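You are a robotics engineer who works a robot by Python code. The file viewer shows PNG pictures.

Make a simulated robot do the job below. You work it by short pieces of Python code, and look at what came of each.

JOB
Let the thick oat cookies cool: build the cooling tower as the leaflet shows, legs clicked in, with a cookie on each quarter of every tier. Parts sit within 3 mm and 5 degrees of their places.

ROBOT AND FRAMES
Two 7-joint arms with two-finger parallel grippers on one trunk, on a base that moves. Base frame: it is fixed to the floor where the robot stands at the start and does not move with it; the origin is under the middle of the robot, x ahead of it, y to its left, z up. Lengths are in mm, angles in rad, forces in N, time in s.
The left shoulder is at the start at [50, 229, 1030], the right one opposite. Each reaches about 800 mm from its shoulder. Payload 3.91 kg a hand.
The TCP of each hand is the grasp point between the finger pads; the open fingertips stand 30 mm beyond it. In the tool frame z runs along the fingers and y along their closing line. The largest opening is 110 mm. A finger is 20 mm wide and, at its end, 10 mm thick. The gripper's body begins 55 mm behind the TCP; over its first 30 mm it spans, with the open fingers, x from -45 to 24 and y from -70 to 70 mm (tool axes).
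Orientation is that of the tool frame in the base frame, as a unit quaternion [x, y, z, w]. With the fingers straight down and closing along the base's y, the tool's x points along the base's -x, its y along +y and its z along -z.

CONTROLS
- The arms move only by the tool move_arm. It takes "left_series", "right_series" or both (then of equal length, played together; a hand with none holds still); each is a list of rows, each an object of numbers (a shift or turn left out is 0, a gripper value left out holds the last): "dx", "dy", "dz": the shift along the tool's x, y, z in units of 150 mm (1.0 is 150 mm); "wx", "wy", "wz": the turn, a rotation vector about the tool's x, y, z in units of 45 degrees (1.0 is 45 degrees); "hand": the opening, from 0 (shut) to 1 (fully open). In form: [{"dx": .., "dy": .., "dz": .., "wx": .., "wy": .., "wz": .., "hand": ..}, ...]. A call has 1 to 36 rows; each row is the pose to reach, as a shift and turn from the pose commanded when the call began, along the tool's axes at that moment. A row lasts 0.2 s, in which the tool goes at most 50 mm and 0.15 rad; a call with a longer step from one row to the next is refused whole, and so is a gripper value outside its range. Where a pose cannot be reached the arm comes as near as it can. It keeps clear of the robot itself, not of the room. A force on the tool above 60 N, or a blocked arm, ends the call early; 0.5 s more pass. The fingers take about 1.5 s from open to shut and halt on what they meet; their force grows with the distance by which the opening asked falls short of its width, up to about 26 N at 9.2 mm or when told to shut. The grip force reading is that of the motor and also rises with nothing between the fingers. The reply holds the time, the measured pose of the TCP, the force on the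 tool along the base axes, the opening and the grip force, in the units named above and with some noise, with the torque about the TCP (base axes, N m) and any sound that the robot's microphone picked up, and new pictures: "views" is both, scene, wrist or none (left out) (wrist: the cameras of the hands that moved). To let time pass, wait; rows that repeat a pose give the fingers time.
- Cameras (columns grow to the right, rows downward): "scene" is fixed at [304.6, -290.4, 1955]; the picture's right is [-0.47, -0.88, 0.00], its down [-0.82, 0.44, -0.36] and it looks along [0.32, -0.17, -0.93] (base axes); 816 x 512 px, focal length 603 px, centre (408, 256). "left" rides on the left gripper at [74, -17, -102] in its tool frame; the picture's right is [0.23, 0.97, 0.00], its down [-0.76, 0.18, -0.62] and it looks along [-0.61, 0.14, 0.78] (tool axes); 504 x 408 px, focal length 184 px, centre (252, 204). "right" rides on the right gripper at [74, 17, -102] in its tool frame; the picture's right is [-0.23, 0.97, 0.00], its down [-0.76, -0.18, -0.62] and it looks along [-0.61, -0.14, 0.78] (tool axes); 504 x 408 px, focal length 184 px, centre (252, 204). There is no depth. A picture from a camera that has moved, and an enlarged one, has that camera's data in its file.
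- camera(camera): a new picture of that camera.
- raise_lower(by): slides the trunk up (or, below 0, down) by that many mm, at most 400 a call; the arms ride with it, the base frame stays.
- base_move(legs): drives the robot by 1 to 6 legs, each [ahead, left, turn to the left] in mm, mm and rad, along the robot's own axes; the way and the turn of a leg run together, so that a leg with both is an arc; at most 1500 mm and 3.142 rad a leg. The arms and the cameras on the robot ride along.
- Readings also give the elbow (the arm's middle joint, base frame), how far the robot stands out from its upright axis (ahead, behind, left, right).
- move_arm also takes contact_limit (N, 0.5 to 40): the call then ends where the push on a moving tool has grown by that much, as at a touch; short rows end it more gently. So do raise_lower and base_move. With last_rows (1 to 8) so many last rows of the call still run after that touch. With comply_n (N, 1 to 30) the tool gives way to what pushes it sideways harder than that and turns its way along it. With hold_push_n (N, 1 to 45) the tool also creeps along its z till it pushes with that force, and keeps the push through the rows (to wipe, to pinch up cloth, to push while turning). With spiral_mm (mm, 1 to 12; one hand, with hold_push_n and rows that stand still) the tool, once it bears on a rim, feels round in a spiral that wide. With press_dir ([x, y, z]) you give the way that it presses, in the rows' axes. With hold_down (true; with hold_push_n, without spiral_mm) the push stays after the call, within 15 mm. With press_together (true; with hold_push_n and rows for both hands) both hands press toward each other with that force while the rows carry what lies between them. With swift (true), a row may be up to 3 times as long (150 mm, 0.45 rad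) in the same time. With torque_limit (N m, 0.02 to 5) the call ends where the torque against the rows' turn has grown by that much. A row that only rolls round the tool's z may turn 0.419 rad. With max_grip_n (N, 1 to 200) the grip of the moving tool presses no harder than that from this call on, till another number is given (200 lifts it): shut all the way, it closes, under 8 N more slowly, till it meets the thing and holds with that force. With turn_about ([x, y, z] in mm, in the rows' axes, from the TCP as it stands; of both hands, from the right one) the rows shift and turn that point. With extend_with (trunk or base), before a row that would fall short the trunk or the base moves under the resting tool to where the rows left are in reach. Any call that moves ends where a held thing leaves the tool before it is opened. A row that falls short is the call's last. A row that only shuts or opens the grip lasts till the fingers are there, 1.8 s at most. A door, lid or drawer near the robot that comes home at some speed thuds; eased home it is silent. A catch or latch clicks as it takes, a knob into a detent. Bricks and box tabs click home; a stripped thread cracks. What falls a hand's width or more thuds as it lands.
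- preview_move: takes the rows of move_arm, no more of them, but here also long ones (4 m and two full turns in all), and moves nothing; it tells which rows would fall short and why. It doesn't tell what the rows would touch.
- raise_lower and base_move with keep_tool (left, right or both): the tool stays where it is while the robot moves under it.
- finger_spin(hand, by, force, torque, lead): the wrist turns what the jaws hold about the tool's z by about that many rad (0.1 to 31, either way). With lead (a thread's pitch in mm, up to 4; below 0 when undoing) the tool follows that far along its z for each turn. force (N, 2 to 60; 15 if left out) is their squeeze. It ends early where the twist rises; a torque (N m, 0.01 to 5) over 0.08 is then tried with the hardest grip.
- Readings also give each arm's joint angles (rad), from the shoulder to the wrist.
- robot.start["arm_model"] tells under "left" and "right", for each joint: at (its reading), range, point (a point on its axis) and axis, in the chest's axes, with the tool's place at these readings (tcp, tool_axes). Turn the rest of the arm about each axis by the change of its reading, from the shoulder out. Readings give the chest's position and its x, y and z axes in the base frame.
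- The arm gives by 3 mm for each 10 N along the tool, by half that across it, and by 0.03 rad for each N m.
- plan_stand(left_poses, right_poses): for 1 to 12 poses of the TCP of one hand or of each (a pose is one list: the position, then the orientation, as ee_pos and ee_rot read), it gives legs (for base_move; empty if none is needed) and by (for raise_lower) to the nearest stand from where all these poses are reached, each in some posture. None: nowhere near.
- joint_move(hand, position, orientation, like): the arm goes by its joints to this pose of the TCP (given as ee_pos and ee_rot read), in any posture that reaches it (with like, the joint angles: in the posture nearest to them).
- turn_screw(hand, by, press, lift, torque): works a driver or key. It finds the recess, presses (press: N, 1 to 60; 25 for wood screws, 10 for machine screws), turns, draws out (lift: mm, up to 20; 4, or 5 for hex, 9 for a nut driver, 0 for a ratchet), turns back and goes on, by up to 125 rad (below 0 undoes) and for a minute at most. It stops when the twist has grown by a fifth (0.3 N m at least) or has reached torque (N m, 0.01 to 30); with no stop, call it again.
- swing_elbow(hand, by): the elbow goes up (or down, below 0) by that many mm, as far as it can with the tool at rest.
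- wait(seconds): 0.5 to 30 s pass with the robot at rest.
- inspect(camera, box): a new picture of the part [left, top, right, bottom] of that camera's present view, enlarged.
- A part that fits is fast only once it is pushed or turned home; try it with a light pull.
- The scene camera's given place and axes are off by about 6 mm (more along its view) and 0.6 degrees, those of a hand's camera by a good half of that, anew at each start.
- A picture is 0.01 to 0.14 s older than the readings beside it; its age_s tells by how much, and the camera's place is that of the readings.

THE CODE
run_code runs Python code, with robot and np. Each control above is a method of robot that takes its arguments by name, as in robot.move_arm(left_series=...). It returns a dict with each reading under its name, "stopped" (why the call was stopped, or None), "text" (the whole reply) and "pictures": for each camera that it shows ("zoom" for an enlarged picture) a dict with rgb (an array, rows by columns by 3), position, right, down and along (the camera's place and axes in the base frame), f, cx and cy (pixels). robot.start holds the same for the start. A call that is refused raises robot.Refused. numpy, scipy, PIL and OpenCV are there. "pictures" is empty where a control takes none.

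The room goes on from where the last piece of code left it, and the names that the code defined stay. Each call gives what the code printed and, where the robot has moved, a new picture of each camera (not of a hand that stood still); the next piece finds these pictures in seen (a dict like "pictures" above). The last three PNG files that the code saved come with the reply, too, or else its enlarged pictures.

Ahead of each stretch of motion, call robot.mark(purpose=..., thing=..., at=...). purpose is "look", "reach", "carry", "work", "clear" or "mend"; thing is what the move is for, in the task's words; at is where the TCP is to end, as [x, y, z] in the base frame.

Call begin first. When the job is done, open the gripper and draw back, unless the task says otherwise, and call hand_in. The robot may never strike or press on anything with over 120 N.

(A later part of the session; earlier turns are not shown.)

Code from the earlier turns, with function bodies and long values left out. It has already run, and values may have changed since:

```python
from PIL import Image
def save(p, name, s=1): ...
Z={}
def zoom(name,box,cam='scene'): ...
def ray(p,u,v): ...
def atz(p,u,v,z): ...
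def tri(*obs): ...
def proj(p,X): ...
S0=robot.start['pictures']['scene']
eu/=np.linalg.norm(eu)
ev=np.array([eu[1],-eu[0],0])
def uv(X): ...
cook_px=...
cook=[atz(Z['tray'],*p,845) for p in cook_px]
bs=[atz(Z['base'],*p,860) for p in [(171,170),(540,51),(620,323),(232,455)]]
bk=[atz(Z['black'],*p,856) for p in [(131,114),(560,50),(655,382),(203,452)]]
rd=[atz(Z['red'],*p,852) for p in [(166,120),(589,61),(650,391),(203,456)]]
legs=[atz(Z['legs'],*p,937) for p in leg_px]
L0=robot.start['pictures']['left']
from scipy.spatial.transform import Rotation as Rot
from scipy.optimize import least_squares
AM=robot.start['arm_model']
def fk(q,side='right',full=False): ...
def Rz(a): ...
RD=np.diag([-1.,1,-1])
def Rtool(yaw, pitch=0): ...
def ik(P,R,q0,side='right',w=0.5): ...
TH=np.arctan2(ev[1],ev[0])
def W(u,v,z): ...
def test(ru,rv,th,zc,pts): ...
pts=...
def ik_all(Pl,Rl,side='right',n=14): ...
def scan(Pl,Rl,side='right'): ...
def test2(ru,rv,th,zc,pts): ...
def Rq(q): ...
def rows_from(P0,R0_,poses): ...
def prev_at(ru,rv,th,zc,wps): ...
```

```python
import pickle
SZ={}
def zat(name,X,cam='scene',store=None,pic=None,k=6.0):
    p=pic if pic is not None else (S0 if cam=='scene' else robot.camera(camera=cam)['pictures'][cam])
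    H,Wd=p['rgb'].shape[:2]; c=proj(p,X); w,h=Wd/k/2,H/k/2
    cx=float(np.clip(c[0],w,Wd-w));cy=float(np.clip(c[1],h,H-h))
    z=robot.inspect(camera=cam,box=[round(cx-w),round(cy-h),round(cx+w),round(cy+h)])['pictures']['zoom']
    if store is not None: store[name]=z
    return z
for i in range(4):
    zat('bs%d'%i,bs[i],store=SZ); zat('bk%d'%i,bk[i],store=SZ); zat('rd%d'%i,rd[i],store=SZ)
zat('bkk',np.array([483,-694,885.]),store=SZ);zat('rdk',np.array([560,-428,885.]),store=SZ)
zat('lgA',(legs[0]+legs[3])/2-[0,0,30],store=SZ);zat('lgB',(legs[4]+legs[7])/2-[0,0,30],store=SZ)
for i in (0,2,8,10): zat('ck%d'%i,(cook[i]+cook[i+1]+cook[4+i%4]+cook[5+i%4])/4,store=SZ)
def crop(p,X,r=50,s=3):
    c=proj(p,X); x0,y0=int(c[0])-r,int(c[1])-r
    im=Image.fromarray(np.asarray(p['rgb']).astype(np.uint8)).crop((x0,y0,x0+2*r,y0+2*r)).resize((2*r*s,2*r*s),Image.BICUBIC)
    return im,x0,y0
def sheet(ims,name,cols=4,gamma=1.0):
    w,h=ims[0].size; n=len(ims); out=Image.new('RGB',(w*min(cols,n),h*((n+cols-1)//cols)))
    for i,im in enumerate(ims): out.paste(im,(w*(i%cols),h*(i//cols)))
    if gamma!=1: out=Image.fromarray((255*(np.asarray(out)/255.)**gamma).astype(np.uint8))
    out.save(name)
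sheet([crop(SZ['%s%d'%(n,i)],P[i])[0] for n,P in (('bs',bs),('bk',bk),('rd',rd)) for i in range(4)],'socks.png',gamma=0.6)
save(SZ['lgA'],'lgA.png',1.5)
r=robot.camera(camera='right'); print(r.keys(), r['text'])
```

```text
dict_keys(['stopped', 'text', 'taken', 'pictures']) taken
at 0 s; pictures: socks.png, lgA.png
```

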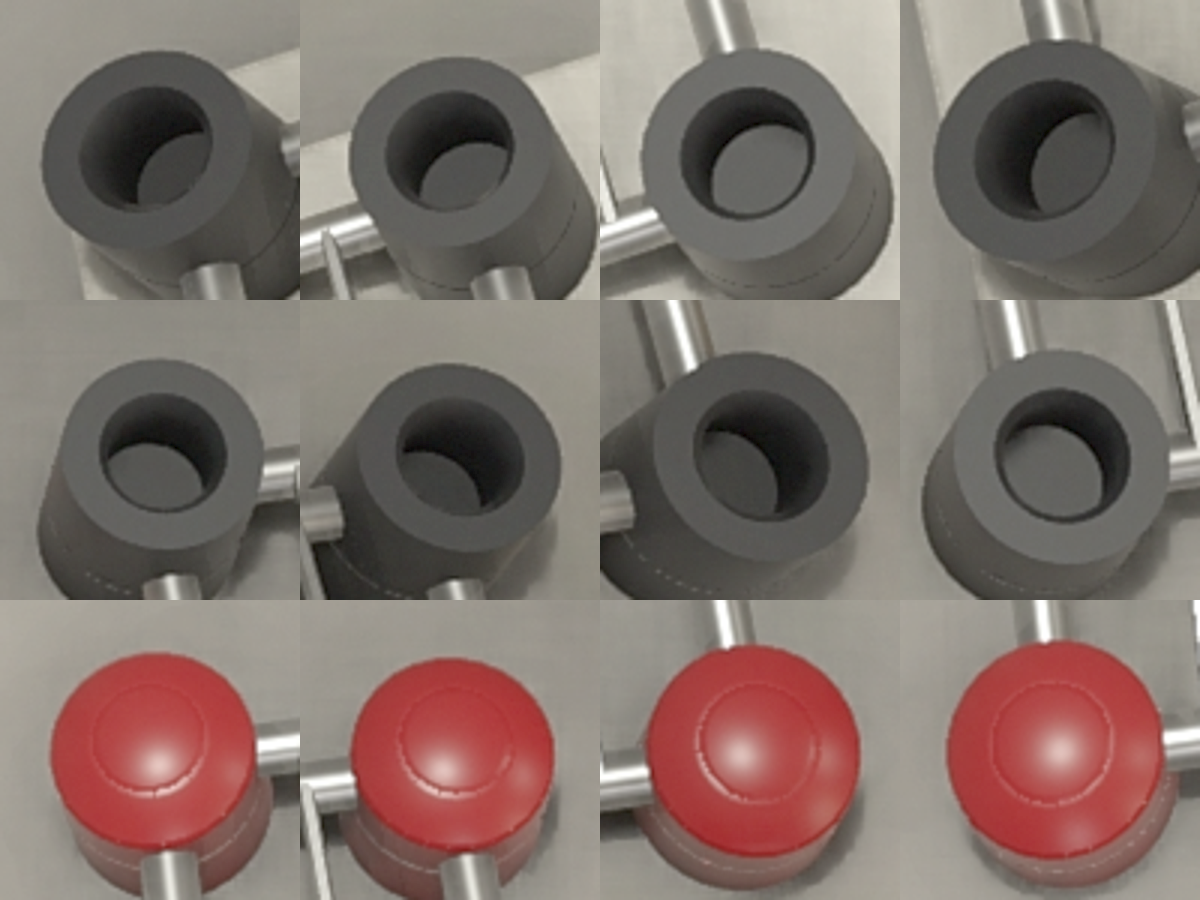

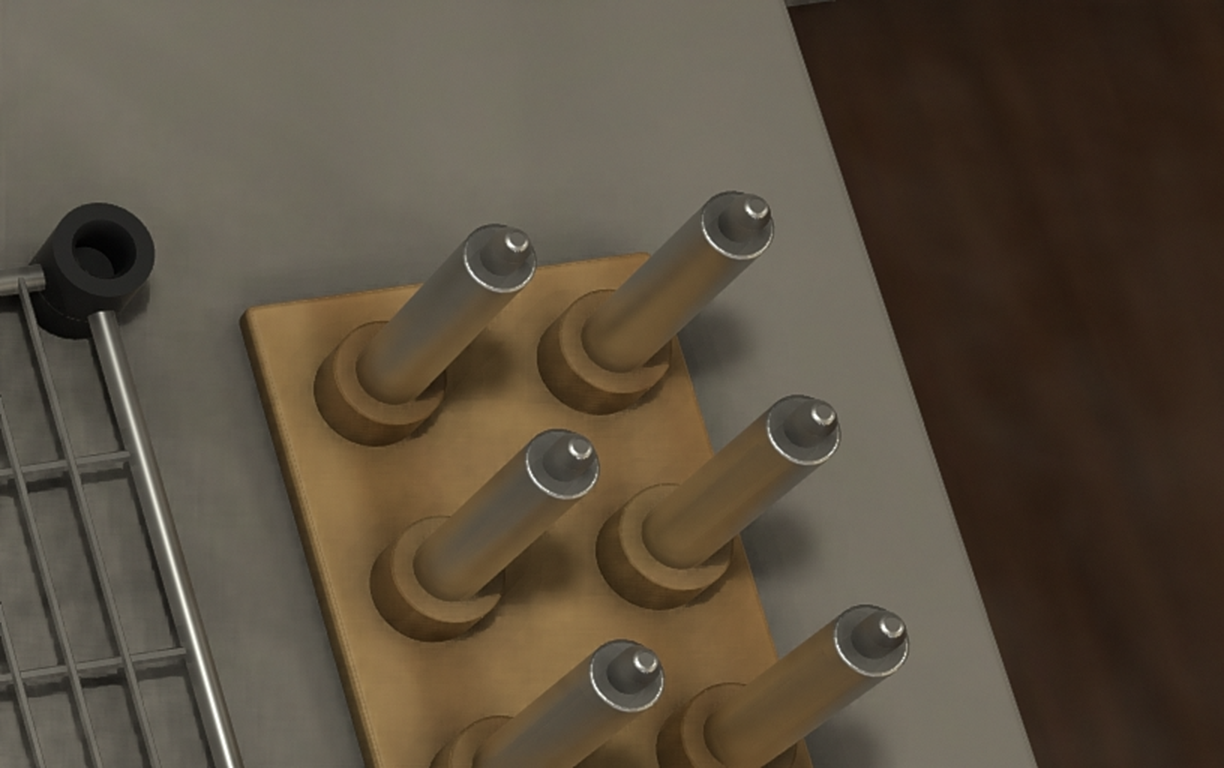

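```python
OBS=[]  # (camera name, picture data, point name, u, v)
def meta(p): return {k:v for k,v in p.items() if k!='rgb'}
def add(cam,p,name,u,v,w=1.0): OBS.append((cam,meta(p),name,float(u),float(v),w))
loc={'bs':[(146.7,149),(150,150.5),(147.5,153.5),(145.5,150)],'bk':[(163.5,153),(161,158),(162,156),(163.5,156)],'rd':[(149.5,141),(156,143),(156.5,143.5),(154,144)]}
for n,P in (('bs',bs),('bk',bk),('rd',rd)):
    for i in range(4):
        p=SZ['%s%d'%(n,i)];_,x0,y0=crop(p,P[i]); add('scene',p,'%s%d'%(n,i),x0+loc[n][i][0]/3,y0+loc[n][i][1]/3)
for P in ([[950,-300,900]],[[980,-250,900]],[[1000,-400,900]],[[950,-300,900],[400,-850,900]],[[900,-100,900],[450,-900,900]],[[1050,-300,900]]):
    r=robot.plan_stand(right_poses=[[float(a) for a in p]+[0,1,0,0] for p in P]); t=r['text']
    print(P,t.replace('\n',' '), uv(np.array(r['legs'][0][:2]+[0])) if r.get('legs') else None)
```

```text
[[950, -300, 900]] legs: [[300.0, -75.0, 0.0], [0.0, 0.0, 0.524]] by: 0.0 [ 30.9 307.7]
[[980, -250, 900]] legs: [[300.0, -75.0, 0.0], [0.0, 0.0, 1.047]] by: 0.0 [ 30.9 307.7]
[[1000, -400, 900]] legs: [[300.0, -150.0, 0.0], [0.0, 0.0, 1.047]] by: 0.0 [-39.7 333.1]
[[950, -300, 900], [400, -850, 900]] legs: [[300.0, -150.0, 0.0], [0.0, 0.0, 0.262]] by: 0.0 [-39.7 333.1]
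[[900, -100, 900], [450, -900, 900]] legs: [[300.0, -150.0, 0.0], [0.0, 0.0, 0.524]] by: 0.0 [-39.7 333.1]
[[1050, -300, 900]] legs: [[300.0, -150.0, 0.0], [0.0, 0.0, 1.047]] by: 0.0 [-39.7 333.1]
at 0 s; pictures: scene
```

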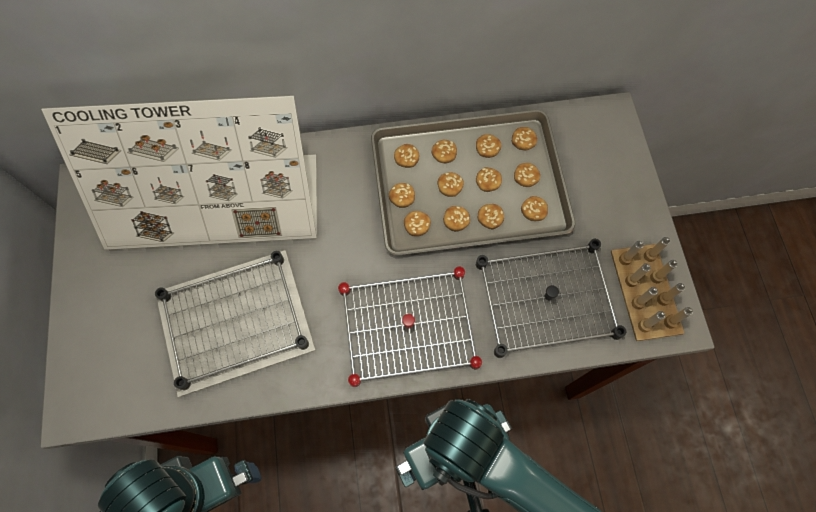

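```python
robot.mark(purpose='reach',thing='cookie',at=[645,-470,1158])
r=robot.base_move(legs=[[302,-131,0.05]]); print(r['text']); ST=r
print(meta(r['pictures']['scene']))
```

```text
time: 2.4
left_ee_pos: [717.0, -164.7, 1139.8]
left_ee_rot: [-0.024, 1.0, 0.0, 0.0]
left_wrist_force: [0.0, 0.9, 0.0]
left_wrist_torque: [-0.02, 0.01, 0.0]
left_width: 109.9
left_gripper_force: 0.2
left_joint angles: [2.122, -0.075, -1.318, 1.012, -1.175, 2.011, -1.892]
left_elbow: [603.0, 78.6, 1195.3]
right_ee_pos: [637.4, -467.3, 1158.3]
right_ee_rot: [-0.024, 1.0, -0.001, -0.002]
right_wrist_force: [-0.1, 0.4, -0.9]
right_wrist_torque: [0.01, 0.01, -0.01]
right_width: 109.9
right_gripper_force: 0.1
right_joint angles: [-0.04, 2.176, 0.654, 1.686, -0.831, 1.983, -2.642]
right_elbow: [397.2, -596.6, 1214.6]
trunk travel left (down, up): [-250.0, 253.0]
robot x, y, heading: [305.3, -121.2, 0.053]
stands out: [457.0, 295.0, 295.0, 549.0]
chest position: [303.3, -122.5, 1029.1]
chest axes: [[0.9989, 0.0471, -0.0003], [-0.0471, 0.9989, 0.0001], [0.0003, -0.0001, 1.0]]
{'position': array([ 304.6, -290.4, 1955. ]), 'right': array([-0.5, -0.9,  0. ]), 'down': array([-0.8,  0.4, -0.4]), 'along': array([ 0.3, -0.2, -0.9]), 'f': 602.8, 'cx': 408.0, 'cy': 256.0, 'age_s': 0.123}
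at 2 s; pictures: scene, right, left
```

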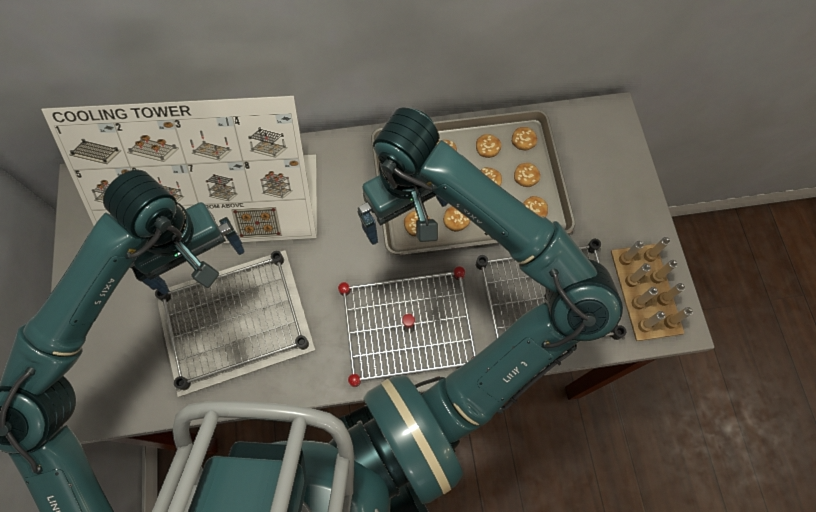

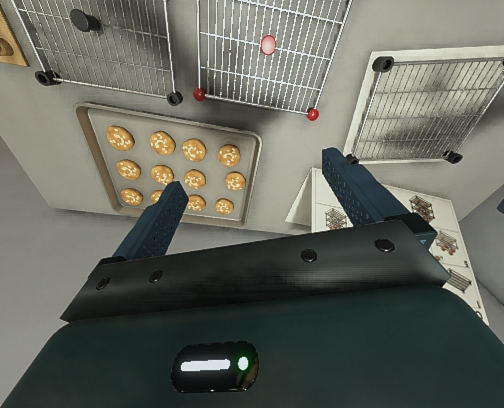

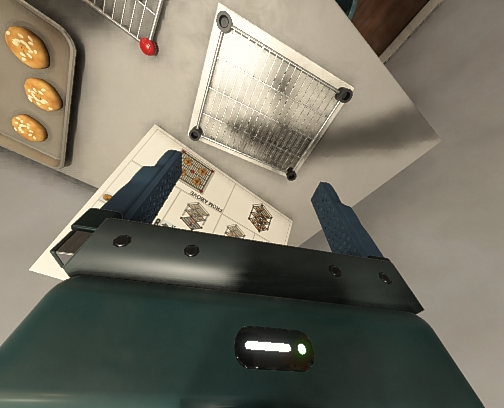

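```python
import cv2
from scipy.ndimage import map_coordinates, gaussian_filter
from PIL import ImageDraw
ps=[robot.camera(camera='right')['pictures']['right'] for i in range(6)]
print(np.array([p['position'] for p in ps]), np.array([p['along'] for p in ps])*1000)
A1={};B1={}
pr=ps[0]; pl=robot.camera(camera='left')['pictures']['left']
PT={}
for i in range(4): PT['bs%d'%i]=bs[i];PT['bk%d'%i]=bk[i];PT['rd%d'%i]=rd[i]
for n in ['bs0','bs1','bs2','bk0','bk1','rd0','rd1']: zat(n,PT[n],'right',A1,pr)
for n in ['bs0','bs1','bs2','bs3','rd0']: zat(n,PT[n],'left',B1,pl)
print(np.array([p['position'] for p in A1.values()]))
sheet([Image.fromarray(p['rgb']).resize((336,272)) for p in list(A1.values())+list(B1.values())],'s.png',gamma=0.6)
```

```text
[[ 561.8 -454.  1260.2]
 [ 561.8 -454.  1260.2]
 [ 561.8 -454.  1260.2]
 [ 561.8 -454.  1260.2]
 [ 561.8 -454.  1260.2]
 [ 561.8 -454.  1260.2]] [[ 612.8 -114.9 -781.7]
 [ 612.8 -114.9 -781.7]
 [ 612.8 -114.9 -781.7]
 [ 612.8 -114.9 -781.7]
 [ 612.8 -114.9 -781.7]
 [ 612.8 -114.9 -781.7]]
[[ 561.8 -454.  1260.2]
 [ 561.8 -454.  1260.2]
 [ 561.8 -454.  1260.2]
 [ 561.8 -454.  1260.2]
 [ 561.8 -454.  1260.2]
 [ 561.8 -454.  1260.2]
 [ 561.8 -454.  1260.2]]
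at 2 s; pictures: s.png
```

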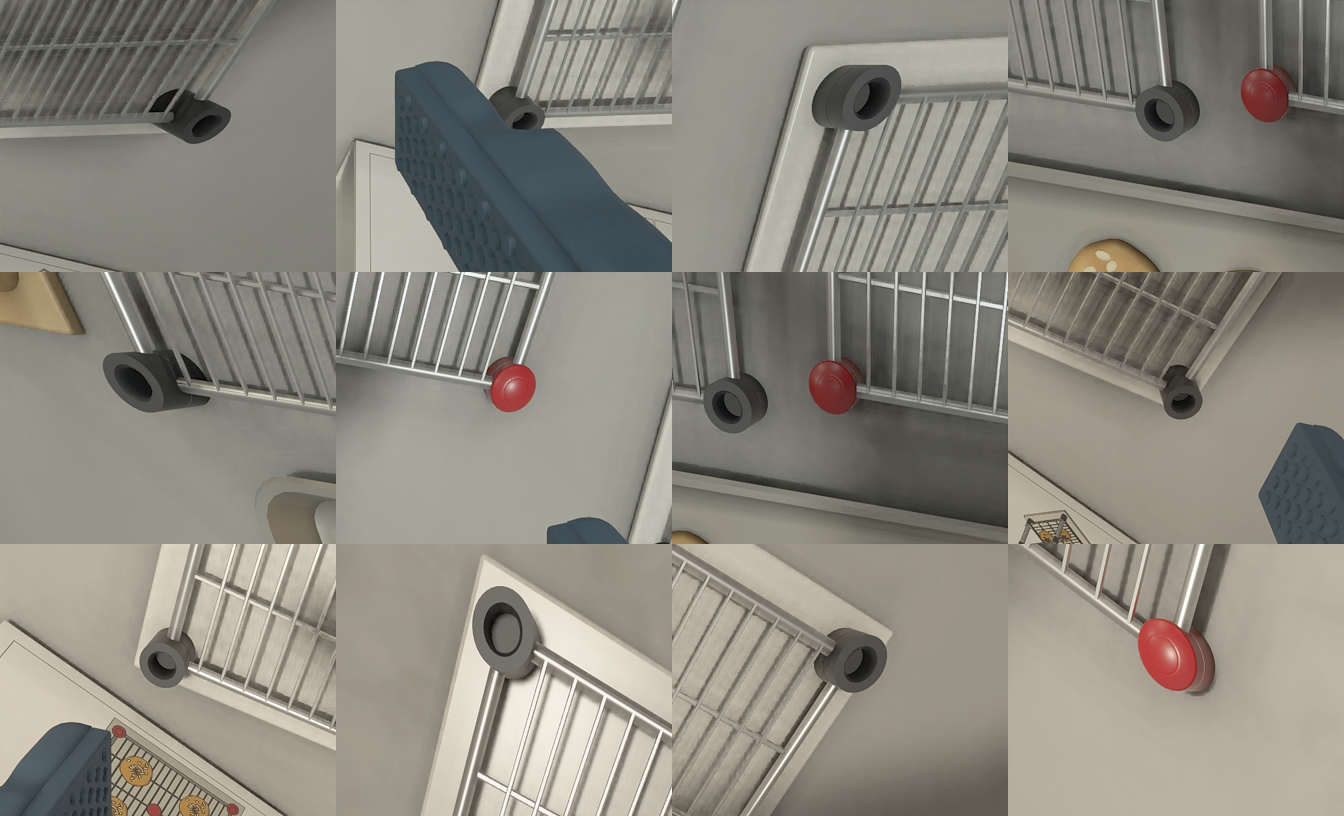

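```python
from scipy.optimize import minimize
def projN(p,X):
    d=np.asarray(X,float)-p['position']; z=d@p['along']
    return np.stack([p['cx']+p['f']*(d@p['right'])/z, p['cy']+p['f']*(d@p['down'])/z],-1)
ANG=np.linspace(0,2*np.pi,90,endpoint=False); CS=np.stack([np.cos(ANG),np.sin(ANG),0*ANG],1)
def fitcirc(p,X,radii,rng=10,sig=1.0,signs=None,chan=None):
    g=np.log(np.asarray(p['rgb'],float).mean(2)+8) if chan is None else chan(np.asarray(p['rgb'],float))
    g=gaussian_filter(g,sig); X=np.array(X,float)
    def score(d):
        s=0
        for k,r in enumerate(radii):
            c=X+[d[0],d[1],0]; a=projN(p,c+r*CS); b=projN(p,c+(r+.2)*CS); n=b-a; n/=np.linalg.norm(n,axis=1)[:,None]
            v=map_coordinates(g,(a+n-.5)[:,::-1].T,order=1,mode='nearest')-map_coordinates(g,(a-n-.5)[:,::-1].T,order=1,mode='nearest')
            v=np.abs(v) if (signs is None or signs[k]==0) else np.maximum(v*signs[k],0)
            s+=np.mean(np.sqrt(v+1e-4))
        return s
    st=max(0.5,rng/14); G=np.arange(-rng,rng+.01,st)
    best=sorted(((score((a,b)),a,b) for a in G for b in G),reverse=True)[:3]
    res=[minimize(lambda d:-score(d),b[1:],method='Nelder-Mead',options=dict(xatol=.02,fatol=1e-4,initial_simplex=np.array(b[1:])+np.array([[0,0],[.4,0],[0,.4]]))) for b in best]
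    s=min(res,key=lambda s:s.fun); c=X+[s.x[0],s.x[1],0]
    return c,proj(p,c),-s.fun
def ovl(p,c,radii,size=240,label=''):
    cc=proj(p,c); a=projN(p,c+max(radii)*CS); r=int(np.abs(a-cc).max()*1.5)+4
    x0,y0=int(cc[0])-r,int(cc[1])-r; s=size/(2*r)
    im=Image.fromarray(np.asarray(p['rgb']).astype(np.uint8)).crop((x0,y0,x0+2*r,y0+2*r)).resize((size,size),Image.BICUBIC)
    d=ImageDraw.Draw(im)
    for rr in radii:
        for q in (projN(p,c+rr*CS[::3])-[x0,y0])*s: d.ellipse([q[0]-1,q[1]-1,q[0]+1,q[1]+1],fill=(0,255,0))
    d.text((3,3),label,fill=(255,255,0)); return im
OBS=[];ims=[]
SR=[7.2,11.5]
def sock(cam,p,n,X=None,rng=10,keep=True):
    c,px,s=fitcirc(p,PT[n] if X is None else X,SR,rng,signs=[1,0])
    if keep: add(cam,p,n,*px)
    ims.append(ovl(p,c,SR,label=cam+' '+n)); return c
for n in ['bs0','bs1','bs2','bs3','bk0','bk1','bk2','bk3']: print(n,sock('scene',SZ[n],n,rng=3))
for n in ['bs0','bs2','bk0','bk1']: print(n,sock('right',A1[n],n,rng=14))
for n in ['bs0','bs1','bs2','bs3']: print(n,sock('left',B1[n],n,rng=14))
sheet(ims,'s.png',gamma=0.6)
```

```text
bs0 [835.4 -38.8 860. ]
bs1 [ 802.  -263.3  860. ]
bs2 [ 625.1 -236.7  860. ]
bs3 [658.5 -12.5 860. ]
bk0 [ 606.9 -615.4  856. ]
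bk1 [ 532.8 -830.2  856. ]
bk2 [ 364.3 -771.1  856. ]
bk3 [ 438.5 -556.7  856. ]
bs0 [821.2 -35.8 860. ]
bs2 [ 614.1 -227.   860. ]
bk0 [ 597.4 -617.3  856. ]
bk1 [ 522.7 -836.6  856. ]
bs0 [831.7 -35.5 860. ]
bs1 [ 796.1 -266.3  860. ]
bs2 [ 614.9 -238.5  860. ]
bs3 [650.2  -7.8 860. ]
at 2 s; pictures: s.png
```

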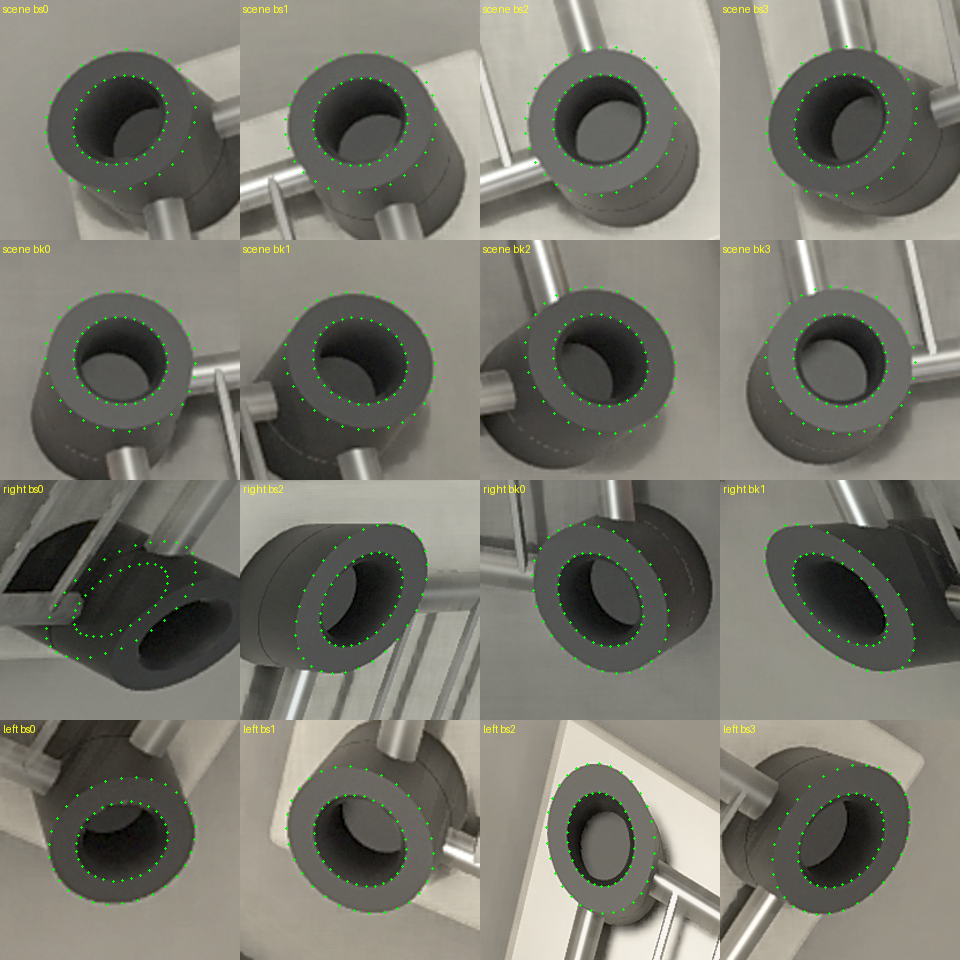

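```python
OBS=[o for o in OBS if not(o[0]=='right' and o[2]=='bs0')]; ims=[]
print(sock('right',A1['bs0'],'bs0',X=atz(A1['bs0'],207*1.5,124*1.5,860),rng=4))
for cam,k,n,px in [('right','rz2','bk3',(16,134)),('right','rz2','bk0',(34,260)),('right','rz1','bk2',(228,138)),('right','rz1','bk1',(294,272)),('right','rz2','bs2',(354,221)),('left','lz2','bs3',(376,209))]:
    print(n,sock(cam,Z[k],n,X=atz(Z[k],*px,PT[n][2]),rng=4))
sheet(ims,'s.png',gamma=0.6)
CAL={c:np.zeros(6) for c in('scene','right','left')}
def cor(cam,p,x=None):
    x=CAL[cam] if x is None else x
    B=np.stack([p['right'],p['down'],p['along']],1); q=dict(p)
    q['position']=p['position']+B@x[:3]; B2=B@Rot.from_rotvec(x[3:]).as_matrix()
    q['right'],q['down'],q['along']=B2.T; return q
SGN=np.array([[1,1],[1,-1],[-1,-1],[-1,1]])  # BL, BR, FR, FL in (depth, left)
def rack(x,WH): return [np.array([x[0],x[1],x[2]])+Rz(x[3])@np.array([s[0]*WH[1]/2,s[1]*WH[0]/2,0]) for s in SGN]
RK={'bs':np.r_[np.mean(bs,0),-0.147],'bk':np.r_[np.mean(bk,0),-0.33]}; WH=np.array([226.,178.])
EXTRA=[]
def bundle(verbose=True):
    global WH
    free=sorted({o[2] for o in OBS if o[2][:2] not in RK or not o[2][2:].isdigit()})
    rk=sorted(RK); cams=['scene','right','left']
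    poses={}
    for o in OBS:
        if o[0]!='scene': poses.setdefault((o[0],)+tuple(np.round(o[1]['position'],1)),len(poses))
    x0=np.r_[np.concatenate([CAL[c] for c in cams]),WH,np.concatenate([RK[k] for k in rk]),np.concatenate([PT[n] for n in free]+[np.zeros(0)]),np.zeros(6*len(poses))]
    def unpack(x):
        C={c:x[6*i:6*i+6] for i,c in enumerate(cams)}; wh=x[18:20]; j=20; P={};K={}
        for k in rk:
            K[k]=x[j:j+4]; j+=4
            for i,X in enumerate(rack(K[k],wh)): P['%s%d'%(k,i)]=X
        for n in free: P[n]=x[j:j+3]; j+=3
        return C,wh,K,P,x[j:].reshape(-1,6)
    def f(x,rep=False):
        C,wh,K,P,E=unpack(x); r=[]
        for cam,p,n,u,v,w in OBS:
            c=C[cam] if cam=='scene' else C[cam]+E[poses[(cam,)+tuple(np.round(p['position'],1))]]
            q=cor(cam,p,c); e=(proj(q,P[n])-[u,v])*((P[n]-q['position'])@q['along'])/p['f']
            r+=list(e*w/0.25)
            if rep and np.abs(e).max()*w>0.5: print('  res',cam,n,np.round(e,2))
        for c in cams: r+=list(C[c]/(np.r_[[6,6,9],[.0105]*3] if c=='scene' else np.r_[[3,3,3],[.006]*3]))
        r+=list((E/np.r_[[PN]*3,[RN]*3]).ravel())
        for n in free: r+=list((P[n]-PT[n])/200)
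        for g in EXTRA: r+=list(g(C,P))
        return np.array(r)
    s=least_squares(f,x0,x_scale='jac',loss='soft_l1',f_scale=2.5); C,wh,K,P,E=unpack(s.x)
    CAL.update(C);RK.update(K);PT.update(P);WH=wh
    if verbose:
        f(s.x,True); cov=np.linalg.inv(s.jac.T@s.jac); sd=np.sqrt(np.diag(cov))
        for i,c in enumerate(cams): print(c,C[c][:3],C[c][3:]*1000,'sd',sd[6*i:6*i+3],sd[6*i+3:6*i+6]*1000)
        print('WH',wh,'cost',round(s.cost,1),'n',len(OBS))
        for i,k in enumerate(rk): print(k,K[k][:3],round(K[k][3],4),'sd',sd[20+4*i:23+4*i])
        if len(E): print('pose corr rms',E[:,:3].std(),E[:,3:].std()*1000)
PN,RN=0.4,0.0015
bundle()
```

```text
[830.8 -20.9 860. ]
bk3 [ 437.  -559.5  856. ]
bk0 [ 608.9 -617.7  856. ]
bk2 [ 361.8 -778.1  856. ]
bk1 [ 534.  -836.3  856. ]
bs2 [ 630.4 -228.9  860. ]
bs3 [660.5 -13.6 860. ]
scene [ 5.9 -3.1 -3.8] [-7.  -2.8  1. ] sd [2.8 3.6 2.8] [2.9 1.7 2.1]
right [ 1.3 -0.4  2.2] [-1.5 -5.3  2.7] sd [2.2 2.2 2.2] [1.9 1.9 2.1]
left [ 0.7  0.1 -1.5] [-0.4  0.7 -2.4] sd [2.2 2.2 2.2] [3.2 3.1 2.7]
WH [224.6 176.5] cost 4.5 n 22
bk [ 477.3 -689.1  867.5] -0.3337 sd [2.4 2.5 2.5]
bs [ 718.9 -138.9  875.5] -0.1496 sd [2.3 2.2 2.4]
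pose corr rms 0.10956376685409422 0.614871750500166
at 2 s; pictures: s.png
```

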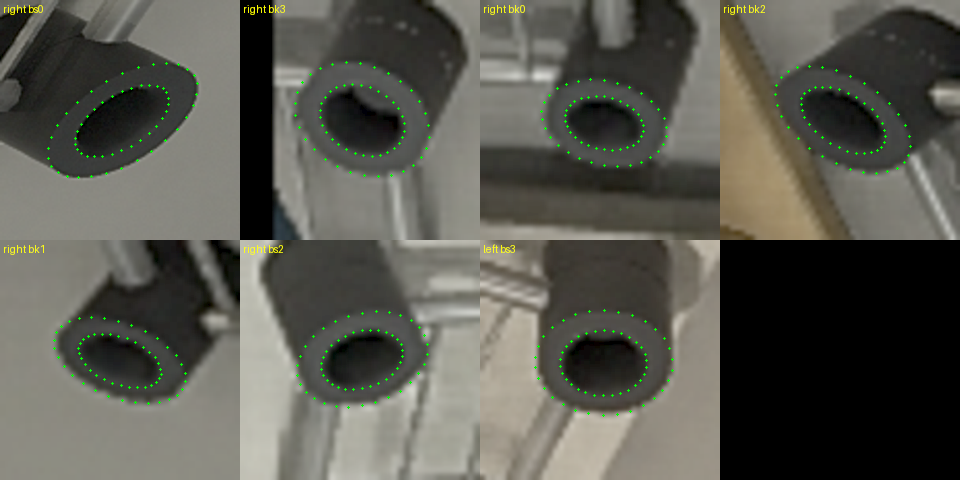

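```python
zr=robot.inspect(camera='right',box=[170,125,270,205])['pictures']['zoom']
zl=robot.inspect(camera='left',box=[0,15,110,155])['pictures']['zoom']
save(zr,'a.png',2);save(zl,'b.png',2);save(SZ['ck8'],'c.png',1.5)
```

```text
at 2 s; pictures: a.png, b.png, c.png
```

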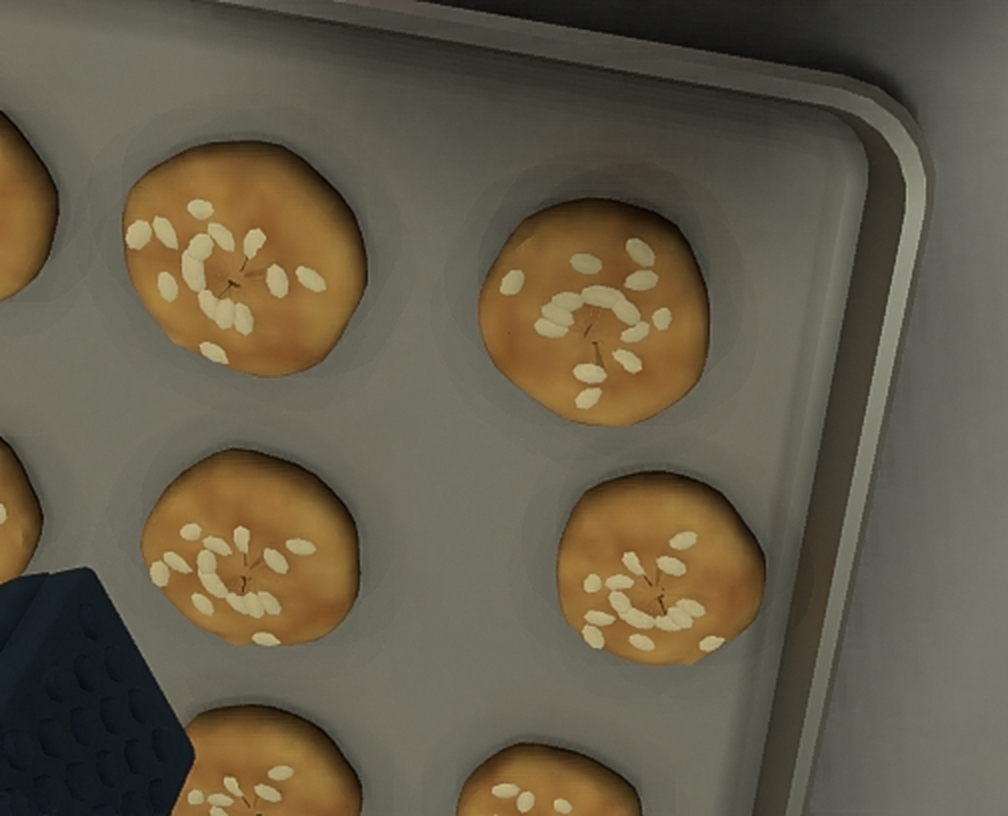

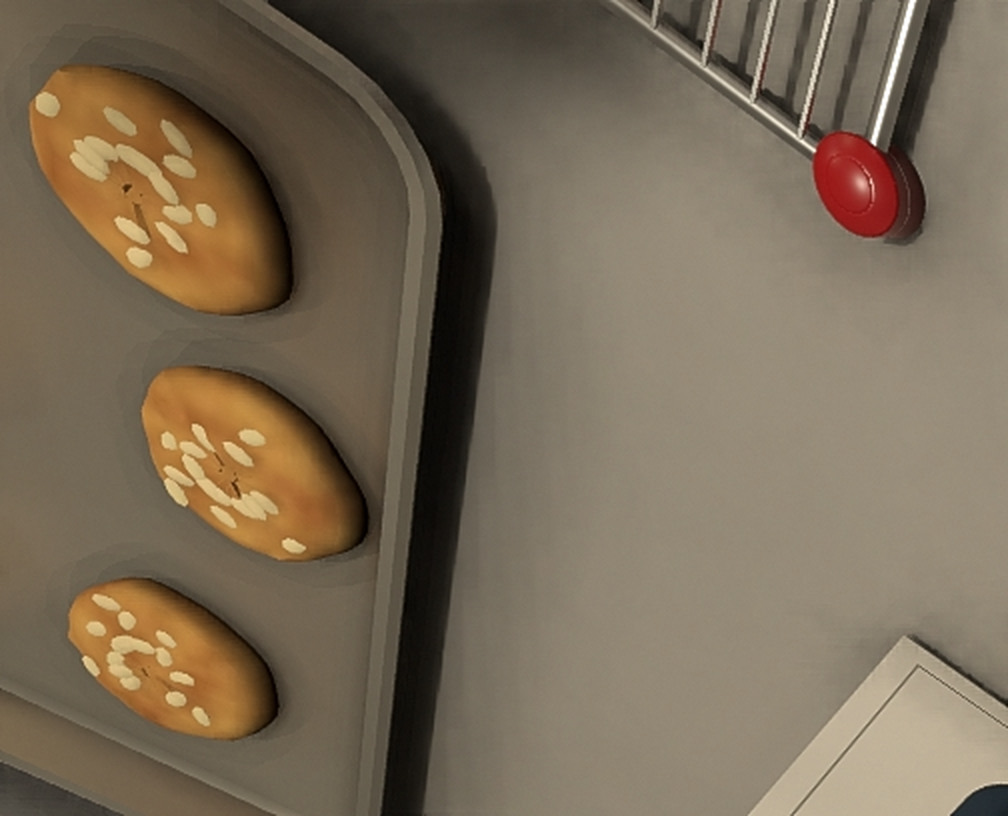

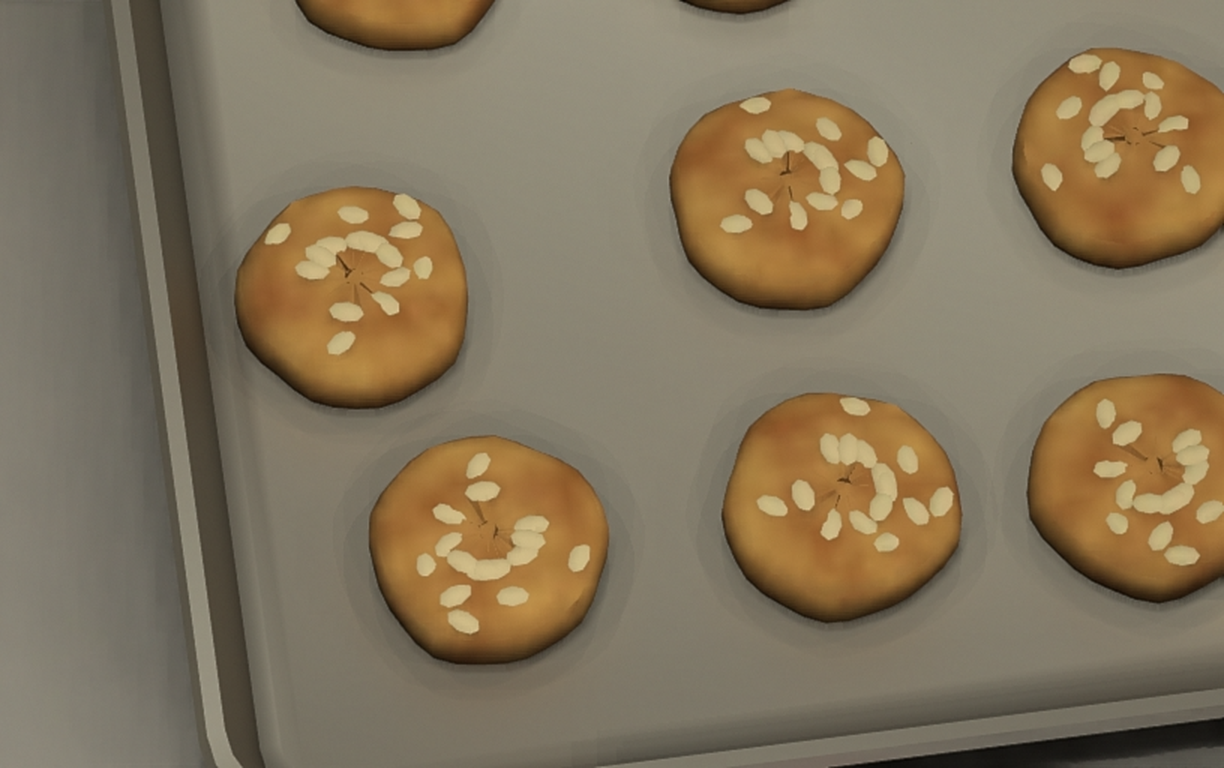

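```python
def ctri(*obs): return tri(*[(cor(c,p),u,v) for c,p,u,v in obs])
F={'f1':[(479,465),(589,398),(139,257)],'f2':[(483,491),(590,373),(132,229)],'f4':[(426,565),(662,319),(206,215)],'f6':[(463,622),(640,251),(175,136)],'f7':[(513,596),(586,263),(120,121)],'f8':[(580,558),(512,282),(47,104)],'fc':[(495,533),(588,330),(127,189)],
'g1':[(341,343),(683,540),(252,437)],'g4':[(423,267),(593,583),(169,441)],'g8':[(278,233),(712,643),(293,546)]}
for k,(a,b,c) in F.items():
    o=[('scene',SZ['ck8'],a[0]/1.5,a[1]/1.5),('right',zr,b[0]/2,b[1]/2),('left',zl,c[0]/2,c[1]/2)]
    X,e=ctri(*o); print(k,X,e)
print('leaflet corner',ctri(('scene',Z['l4'],786,472),('left',zl,907/2,637/2)))
# widest outline of cookie 8: silhouettes at several heights
def cmask(p):
    a=np.asarray(p['rgb'],float); m=((a[...,0]-a[...,2])/(a.sum(2)+10)>0.16).astype(np.uint8)
    m=cv2.morphologyEx(m,cv2.MORPH_OPEN,np.ones((3,3),np.uint8)); return m
def outline(cam,p,X):
    m=cmask(p); cs,_=cv2.findContours(m,cv2.RETR_EXTERNAL,cv2.CHAIN_APPROX_NONE); c0=proj(cor(cam,p),X)
    cs=[cv2.convexHull(c)[:,0]+.5 for c in cs if len(c)>60]
    return min(cs,key=lambda c:np.linalg.norm((c.max(0)+c.min(0))/2-c0))
def cookie_at(cam,p,X,z):
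    c=outline(cam,p,X); q=cor(cam,p); P=np.array([atz(q,u,v,z)[:2] for u,v in c],np.float32)
    M=cv2.moments(P); return np.array([M['m10']/M['m00'],M['m01']/M['m00'],z]),2*np.sqrt(M['m00']/np.pi),P
X=np.array([730,-535,850.])
for z in (840,844,848,852):
    print(z,[ (cookie_at(c,p,X,z)[0][:2],round(cookie_at(c,p,X,z)[1],1)) for c,p in (('scene',SZ['ck8']),('right',zr),('left',zl))])
a=robot.inspect(camera='left',box=[400,108,484,176])['pictures']['zoom']
b=robot.inspect(camera='left',box=[190,0,274,68])['pictures']['zoom']
c=robot.inspect(camera='right',box=[350,35,434,103])['pictures']['zoom']
d=robot.inspect(camera='left',box=[290,60,374,128])['pictures']['zoom']
sheet([Image.fromarray(p['rgb']) for p in (a,b,c,d)],'s.png',cols=2,gamma=.8)
TZ=(a,b,c,d)
```

```text
f1 [ 747.4 -546.7  859.4] [0.2, 0.5, 0.3]
f2 [ 740.5 -544.2  861.1] [0.4, 0.4, 0.1]
f4 [ 731.7 -525.   858.9] [0.3, 0.5, 0.4]
f6 [ 715.1 -525.7  859.2] [0.5, 0.6, 0.2]
f7 [ 715.6 -538.4  859.2] [0.4, 0.6, 0.3]
f8 [ 717.1 -556.2  858.3] [0.3, 0.5, 0.3]
fc [ 730.7 -542.   860.3] [0.3, 0.6, 0.5]
g1 [ 789.  -533.8  859.2] [0.4, 0.5, 0.3]
g4 [ 797.3 -559.2  858.7] [0.4, 0.6, 0.3]
g8 [ 820.7 -534.   858.4] [0.3, 0.6, 0.3]
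leaflet corner (array([ 801.6, -349. ,  843.5]), [0.1, 0.1])
840 [(array([ 736., -543.]), np.float64(55.5)), (array([ 735.8, -543.5]), np.float64(56.4)), (array([ 734.6, -550.3]), np.float64(60.2))]
844 [(array([ 734.5, -542.2]), np.float64(55.3)), (array([ 734.1, -542.6]), np.float64(55.9)), (array([ 733.7, -546.7]), np.float64(59.6))]
848 [(array([ 732.9, -541.3]), np.float64(55.1)), (array([ 732.5, -541.7]), np.float64(55.4)), (array([ 732.8, -543.1]), np.float64(59.0))]
852 [(array([ 731.4, -540.4]), np.float64(54.9)), (array([ 730.8, -540.9]), np.float64(54.8)), (array([ 731.9, -539.5]), np.float64(58.4))]
at 2 s; pictures: s.png
```

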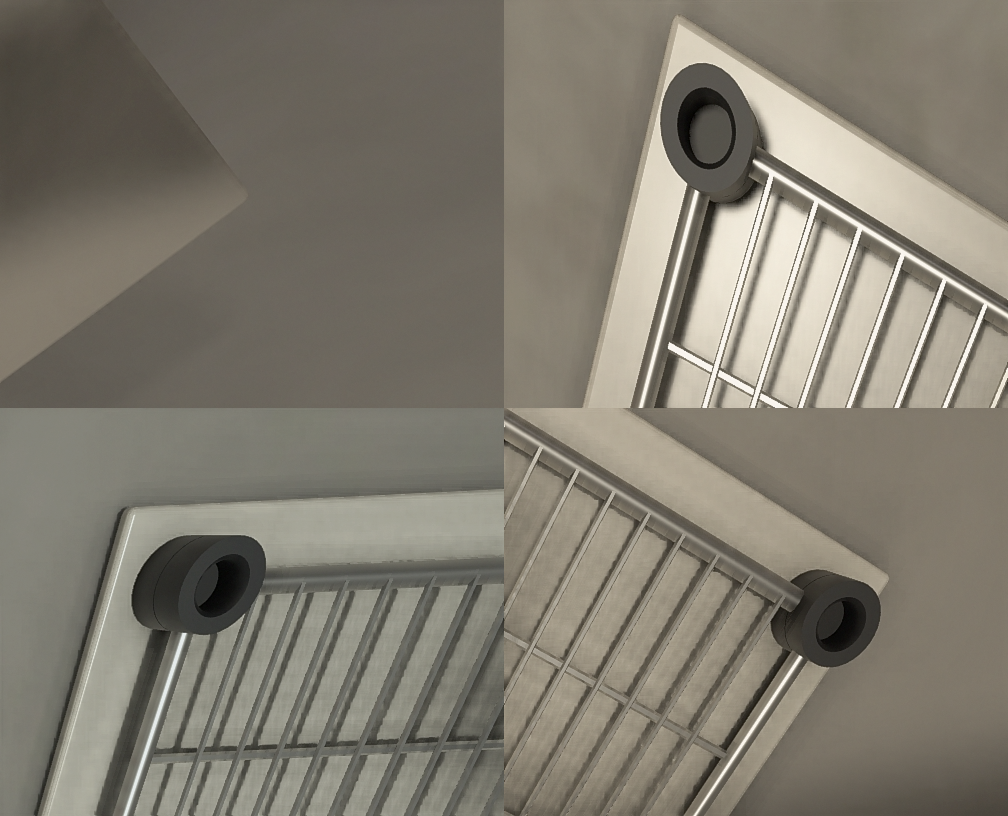

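```python
a,b,c,d=TZ
print('plate',ctri(('left',b,176,20),('right',c,131,101),('scene',Z['base'],662,349)))
print('wire2 end',ctri(('left',b,313,204),('right',c,303,175)))
print('wire3 end',ctri(('left',b,357,230),('right',c,348,174)))
print('wire2 cross',ctri(('left',b,258,394),('right',c,236,339)))
print('table corner',ctri(('left',a,249,197),('scene',S0,41,446)))
print('tray rim FL',ctri(('left',zl,395/2,135/2),('right',zr,893/2,115/2)))
# leaflet: cookies' places by homography
Hm=cv2.getPerspectiveTransform(np.float32([(196,154),(561,134),(608,363),(255,382)]),np.float32([(-112.3,88.2),(112.3,88.2),(112.3,-88.2),(-112.3,-88.2)]))
print(cv2.perspectiveTransform(np.float32([[(302,207),(483,198),(508,312),(329,321),(406,260)]]),Hm))
CK={}
for i in range(12):
    X=atz(cor('scene',Z['tray']),*cook_px[i],850); CK[i],dd,_=cookie_at('scene',Z['tray'],X,850); print(i,CK[i],round(dd,1),uv(CK[i]))
q=cor('scene',Z['tray'])
TRAY=[atz(q,*p,864) for p in [(72,84),(640,15),(742,417),(122,498)]]; print([uv(t) for t in TRAY])
TRF=[atz(q,*p,843) for p in [(101,124),(612,62),(700,412),(152,482)]]; print([uv(t) for t in TRF])
for i in range(4): print('socket',PT['bs%d'%i],uv(PT['bs%d'%i]))
```

```text
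plate (array([ 596.1, -250.8,  847. ]), [0.5, 1.5, 1.5])
wire2 end (array([ 619.9, -208.6,  864.1]), [0.4, 0.4])
wire3 end (array([ 621.8, -196.6,  864.8]), [0.2, 0.2])
wire2 cross (array([ 660.9, -214. ,  859.7]), [1.1, 1.1])
table corner (array([667.1, 249.2, 844.5]), [0.6, 0.6])
tray rim FL (array([ 696.6, -466.1,  862.1]), [2.0, 2.0])
[[[-55.8  44.5]
  [ 56.4  43.8]
  [ 56.5 -44.1]
  [-56.4 -43.6]
  [  0.5   0.1]]]
0 [ 879.1 -595.2  850. ] 55.1 [-262.8 1028.6]
1 [ 851.4 -670.6  850. ] 55.3 [-343.2 1028. ]
2 [ 819.5 -758.8  850. ] 55.4 [-437.  1027.8]
3 [ 798.7 -835.5  850. ] 55.7 [-516.2 1034.2]
4 [ 802.4 -543.7  850. ] 54.9 [-240.4  939. ]
5 [ 777.8 -643.4  850. ] 55.0 [-342.5  949.6]
6 [ 749.9 -718.9  850. ] 55.1 [-422.9  948.8]
7 [ 722.  -794.3  850. ] 55.3 [-503.4  948.1]
8 [ 732.2 -540.9  850. ] 54.8 [-261.4  872. ]
9 [ 704.2 -616.2  850. ] 54.8 [-341.8  871.1]
10 [ 676.3 -680.2  850. ] 54.8 [-411.5  866.5]
11 [ 648.6 -767.   850. ] 55.0 [-502.5  869.7]
[array([-200.3, 1091.6]), array([-571.2, 1090.3]), array([-568.5,  804.1]), array([-194.9,  805.8])]
[array([-215.6, 1072.6]), array([-552.6, 1070.9]), array([-551.5,  819.1]), array([-214.5,  821.5])]
socket [822.9 -41.  875.5] [239.7 788.3]
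socket [ 789.5 -263.1  875.5] [ 19.4 831.9]
socket [ 614.9 -236.8  875.5] [-14.9 658.8]
socket [648.4 -14.7 875.5] [205.4 615.2]
at 2 s; pictures: none, as the robot has not moved
```

```python
from scipy.spatial.transform import Slerp
def RT(yaw,pitch=0): return Rtool(TH+np.radians(yaw),np.radians(pitch))
def cur(side,r=None):
    r=ST if r is None else r
    return np.array(r[side+'_ee_pos'],float),Rq(r[side+'_ee_rot'])
def blend(pts,rad):
    pts=[np.array(p,float) for p in pts]; out=[pts[0]]
    for i in range(1,len(pts)-1):
        a,b,c=pts[i-1],pts[i],pts[i+1]; la,lc=np.linalg.norm(b-a),np.linalg.norm(c-b)
        rr=rad[i-1] if hasattr(rad,'__len__') else rad
        ri,ro=rr if hasattr(rr,'__len__') else (rr,rr)
        ra=min(ri,la*(0.5 if i>1 else 0.98)); rc=min(ro,lc*(0.5 if i<len(pts)-2 else 0.98))
        p0=b+(a-b)/la*ra;p2=b+(c-b)/lc*rc
        out+= [ (1-t)**2*p0+2*t*(1-t)*b+t*t*p2 for t in np.linspace(0,1,25)]
    out.append(pts[-1]); out=np.array(out)
    s=np.r_[0,np.cumsum(np.linalg.norm(np.diff(out,axis=0),axis=1)+1e-9)]
    S=np.linspace(0,s[-1],500); return np.stack([np.interp(S,s,out[:,k]) for k in range(3)],1),S
def sm(x): x=np.clip(x,0,1); return x*x*(3-2*x)
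def path(pts,Ra,Rb,rad=60,rot=(0,0),hand=None,vmax=46,acc=13,n=None,vend=None):
    """rot: mm at start and end without turning. hand: (from,to,mm at start,mm at end)"""
    P,S=blend(pts,rad); L=S[-1]; rv=Rot.from_matrix(Rb@Ra.T).as_rotvec()
    x=(S-rot[0])/max(L-rot[0]-rot[1],1e-6); f=0.5*np.clip(x,0,1)+0.5*sm(x)
    ds=S[1]-S[0]; dth=np.abs(np.gradient(f))*np.linalg.norm(rv)/ds
    v=np.minimum(vmax,0.135/(dth+1e-9))
    T=np.gradient(P,axis=0)/ds; kap=np.linalg.norm(np.gradient(T,axis=0),axis=1)/ds
    v=np.minimum(v,np.maximum(np.sqrt(1.6*acc/(kap+1e-9)),10))
    if vend: v[S>L-vend[0]]=np.minimum(v[S>L-vend[0]],vend[1])
    v[0]=v[-1]=0.5
    for i in range(1,500): v[i]=min(v[i],np.sqrt(v[i-1]**2+2*acc*ds))
    for i in range(498,-1,-1): v[i]=min(v[i],np.sqrt(v[i+1]**2+2*acc*ds))
    t=np.r_[0,np.cumsum(ds/((v[1:]+v[:-1])/2))]; N=max(int(np.ceil(t[-1])),n or 1)
    out=[]
    for k in range(1,N+1):
        s=np.interp(t[-1]*k/N,t,S); p=np.array([np.interp(s,S,P[:,j]) for j in range(3)])
        h=None
        if hand is not None: h=(hand[0]+(hand[1]-hand[0])*np.clip((s-hand[2])/max(L-hand[2]-hand[3],1e-6),0,1))/110
        out.append((p,Rot.from_rotvec(rv*np.interp(s,S,f)).as_matrix()@Ra,h))
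    return out
def brief(r,sides=('right',)):
    s='t=%.1f stopped=%s'%(r['time'],r['stopped'])
    for sd in sides: s+='\n %s pos %s F %s T %s w %.1f gf %.1f q %s elbow %s'%(sd,r[sd+'_ee_pos'],r[sd+'_wrist_force'],r[sd+'_wrist_torque'],r[sd+'_width'],r[sd+'_gripper_force'],np.round(r[sd+'_joint angles'],2).tolist(),r[sd+'_elbow'])
    known=('time','left_','right_','trunk','robot x','stands','chest')
    ex=[l for l in r['text'].split('\n') if not l.startswith(known) or 'mean' in l]
    print(s,'|',ex,'chest z',r['chest position'][2])
def go(right=None,left=None,preview=False,quiet=False,**kw):
    global ST
    a={}
    if right: a['right_series']=rows_from(*cur('right'),right)
    if left: a['left_series']=rows_from(*cur('left'),left)
    if preview: r=robot.preview_move(**a); print(r['text']); return r
    r=robot.move_arm(**a,**kw); ST=r
    if not quiet or r['stopped']: brief(r,[s for s,x in(('right',right),('left',left)) if x])
    return r
def ck_clear(i,yaw,gone=(),op=68):
    y=RT(yaw)[:,1];x=RT(yaw)[:,0]; best=99
    for s in(1,-1):
        for a in np.linspace(-10,10,5):
            for b in(op/2,op/2+10):
                p=CK[i]+s*b*y+a*x; u,v=uv(p)
                best=min(best,-213-u,u+553,v-819,1073-v,*[np.linalg.norm((p-CK[j])[:2])-28.5 for j in CK if j!=i and j not in gone])
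    return round(best)
gone=[]
for i in [0,1,2,3,5,6,7,4,11,10,9,8]:
    print(i,[(y,ck_clear(i,y,gone)) for y in range(0,-101,-10)]); gone.append(i)
PL,RL=W(400,560,1130),RT(-60,25)
P0,R0_=cur('right');Pl0,Rl0=cur('left')
Rg=RT(-30,10); G0=np.r_[CK[0][:2],851]-Rg[:,2]*26
rp=path([P0,G0+[0,0,130],G0+[0,0,50]],R0_,Rg,rad=(( 200,70),),rot=(0,20),hand=(110,70,0,60))
lp=path([Pl0,PL],Rl0,RL,n=len(rp)); rp=path([P0,G0+[0,0,130],G0+[0,0,50]],R0_,Rg,rad=(( 200,70),),rot=(0,20),hand=(110,70,0,60),n=len(lp))
print(len(rp),len(lp))
ext=[(G0,Rg,None),(G0+[0,0,70],Rg,None),(W(-200,850,950),RT(-15,10),None),(W(176,755,950),RT(0,10),None),(W(176,755,900),RT(0,10),None),(W(240,788,930),RT(0,0),None),(W(205,615,930),RT(0,0),None)]
go(rp+ext,lp+[lp[-1]]*len(ext),preview=True);
```

```text
0 [(0, 6), (-10, 5), (-20, 5), (-30, 7), (-40, 8), (-50, 4), (-60, 1), (-70, 0), (-80, -1), (-90, 0), (-100, -1)]
1 [(0, 21), (-10, 20), (-20, 21), (-30, 14), (-40, 9), (-50, 5), (-60, 2), (-70, 0), (-80, 0), (-90, 1), (-100, 0)]
2 [(0, 7), (-10, 6), (-20, 8), (-30, 13), (-40, 9), (-50, 5), (-60, 2), (-70, 0), (-80, 0), (-90, 1), (-100, 0)]
3 [(0, -7), (-10, -8), (-20, -8), (-30, -6), (-40, -3), (-50, -1), (-60, -4), (-70, -6), (-80, -6), (-90, -5), (-100, -6)]
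5 [(0, 8), (-10, 7), (-20, 8), (-30, 11), (-40, 16), (-50, 15), (-60, 10), (-70, 6), (-80, 5), (-90, 6), (-100, 5)]
6 [(0, 8), (-10, 7), (-20, 8), (-30, 11), (-40, 16), (-50, 23), (-60, 18), (-70, 13), (-80, 10), (-90, 10), (-100, 11)]
7 [(0, 6), (-10, 5), (-20, 5), (-30, 7), (-40, 10), (-50, 14), (-60, 10), (-70, 6), (-80, 5), (-90, 6), (-100, 5)]
4 [(0, -17), (-10, -18), (-20, -17), (-30, -16), (-40, -13), (-50, -9), (-60, -3), (-70, -2), (-80, -3), (-90, -3), (-100, 0)]
11 [(0, 7), (-10, 5), (-20, 6), (-30, 7), (-40, 10), (-50, 11), (-60, 8), (-70, 6), (-80, 6), (-90, 7), (-100, 6)]
10 [(0, -3), (-10, -3), (-20, -4), (-30, -1), (-40, 5), (-50, 7), (-60, 4), (-70, 3), (-80, 2), (-90, 3), (-100, 2)]
9 [(0, 8), (-10, 7), (-20, 7), (-30, 11), (-40, 16), (-50, 12), (-60, 9), (-70, 7), (-80, 7), (-90, 8), (-100, 7)]
8 [(0, 4), (-10, 3), (-20, 4), (-30, 5), (-40, 8), (-50, 12), (-60, 10), (-70, 8), (-80, 8), (-90, 9), (-100, 8)]
15 15
left hand would fall short: row 11, 12, 13, 14, 15, 16, 17, 18, 19, 20, 21, 22 (row 11: joint 6, 7 at its end (1 is at the shoulder); short by 16.0 mm and 0.07 rad; another posture of the arm reaches the last pose; with extend_with the robot looks for a place from which the rows are in reach)
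right hand would fall short: row 19, 20, 21, 22 (row 19: joint 1, 2 at its end (1 is at the shoulder); short by 131.0 mm and 0.087 rad; another posture of the arm reaches the last pose; with extend_with the robot looks for a place from which the rows are in reach)
at 2 s; pictures: scene
```

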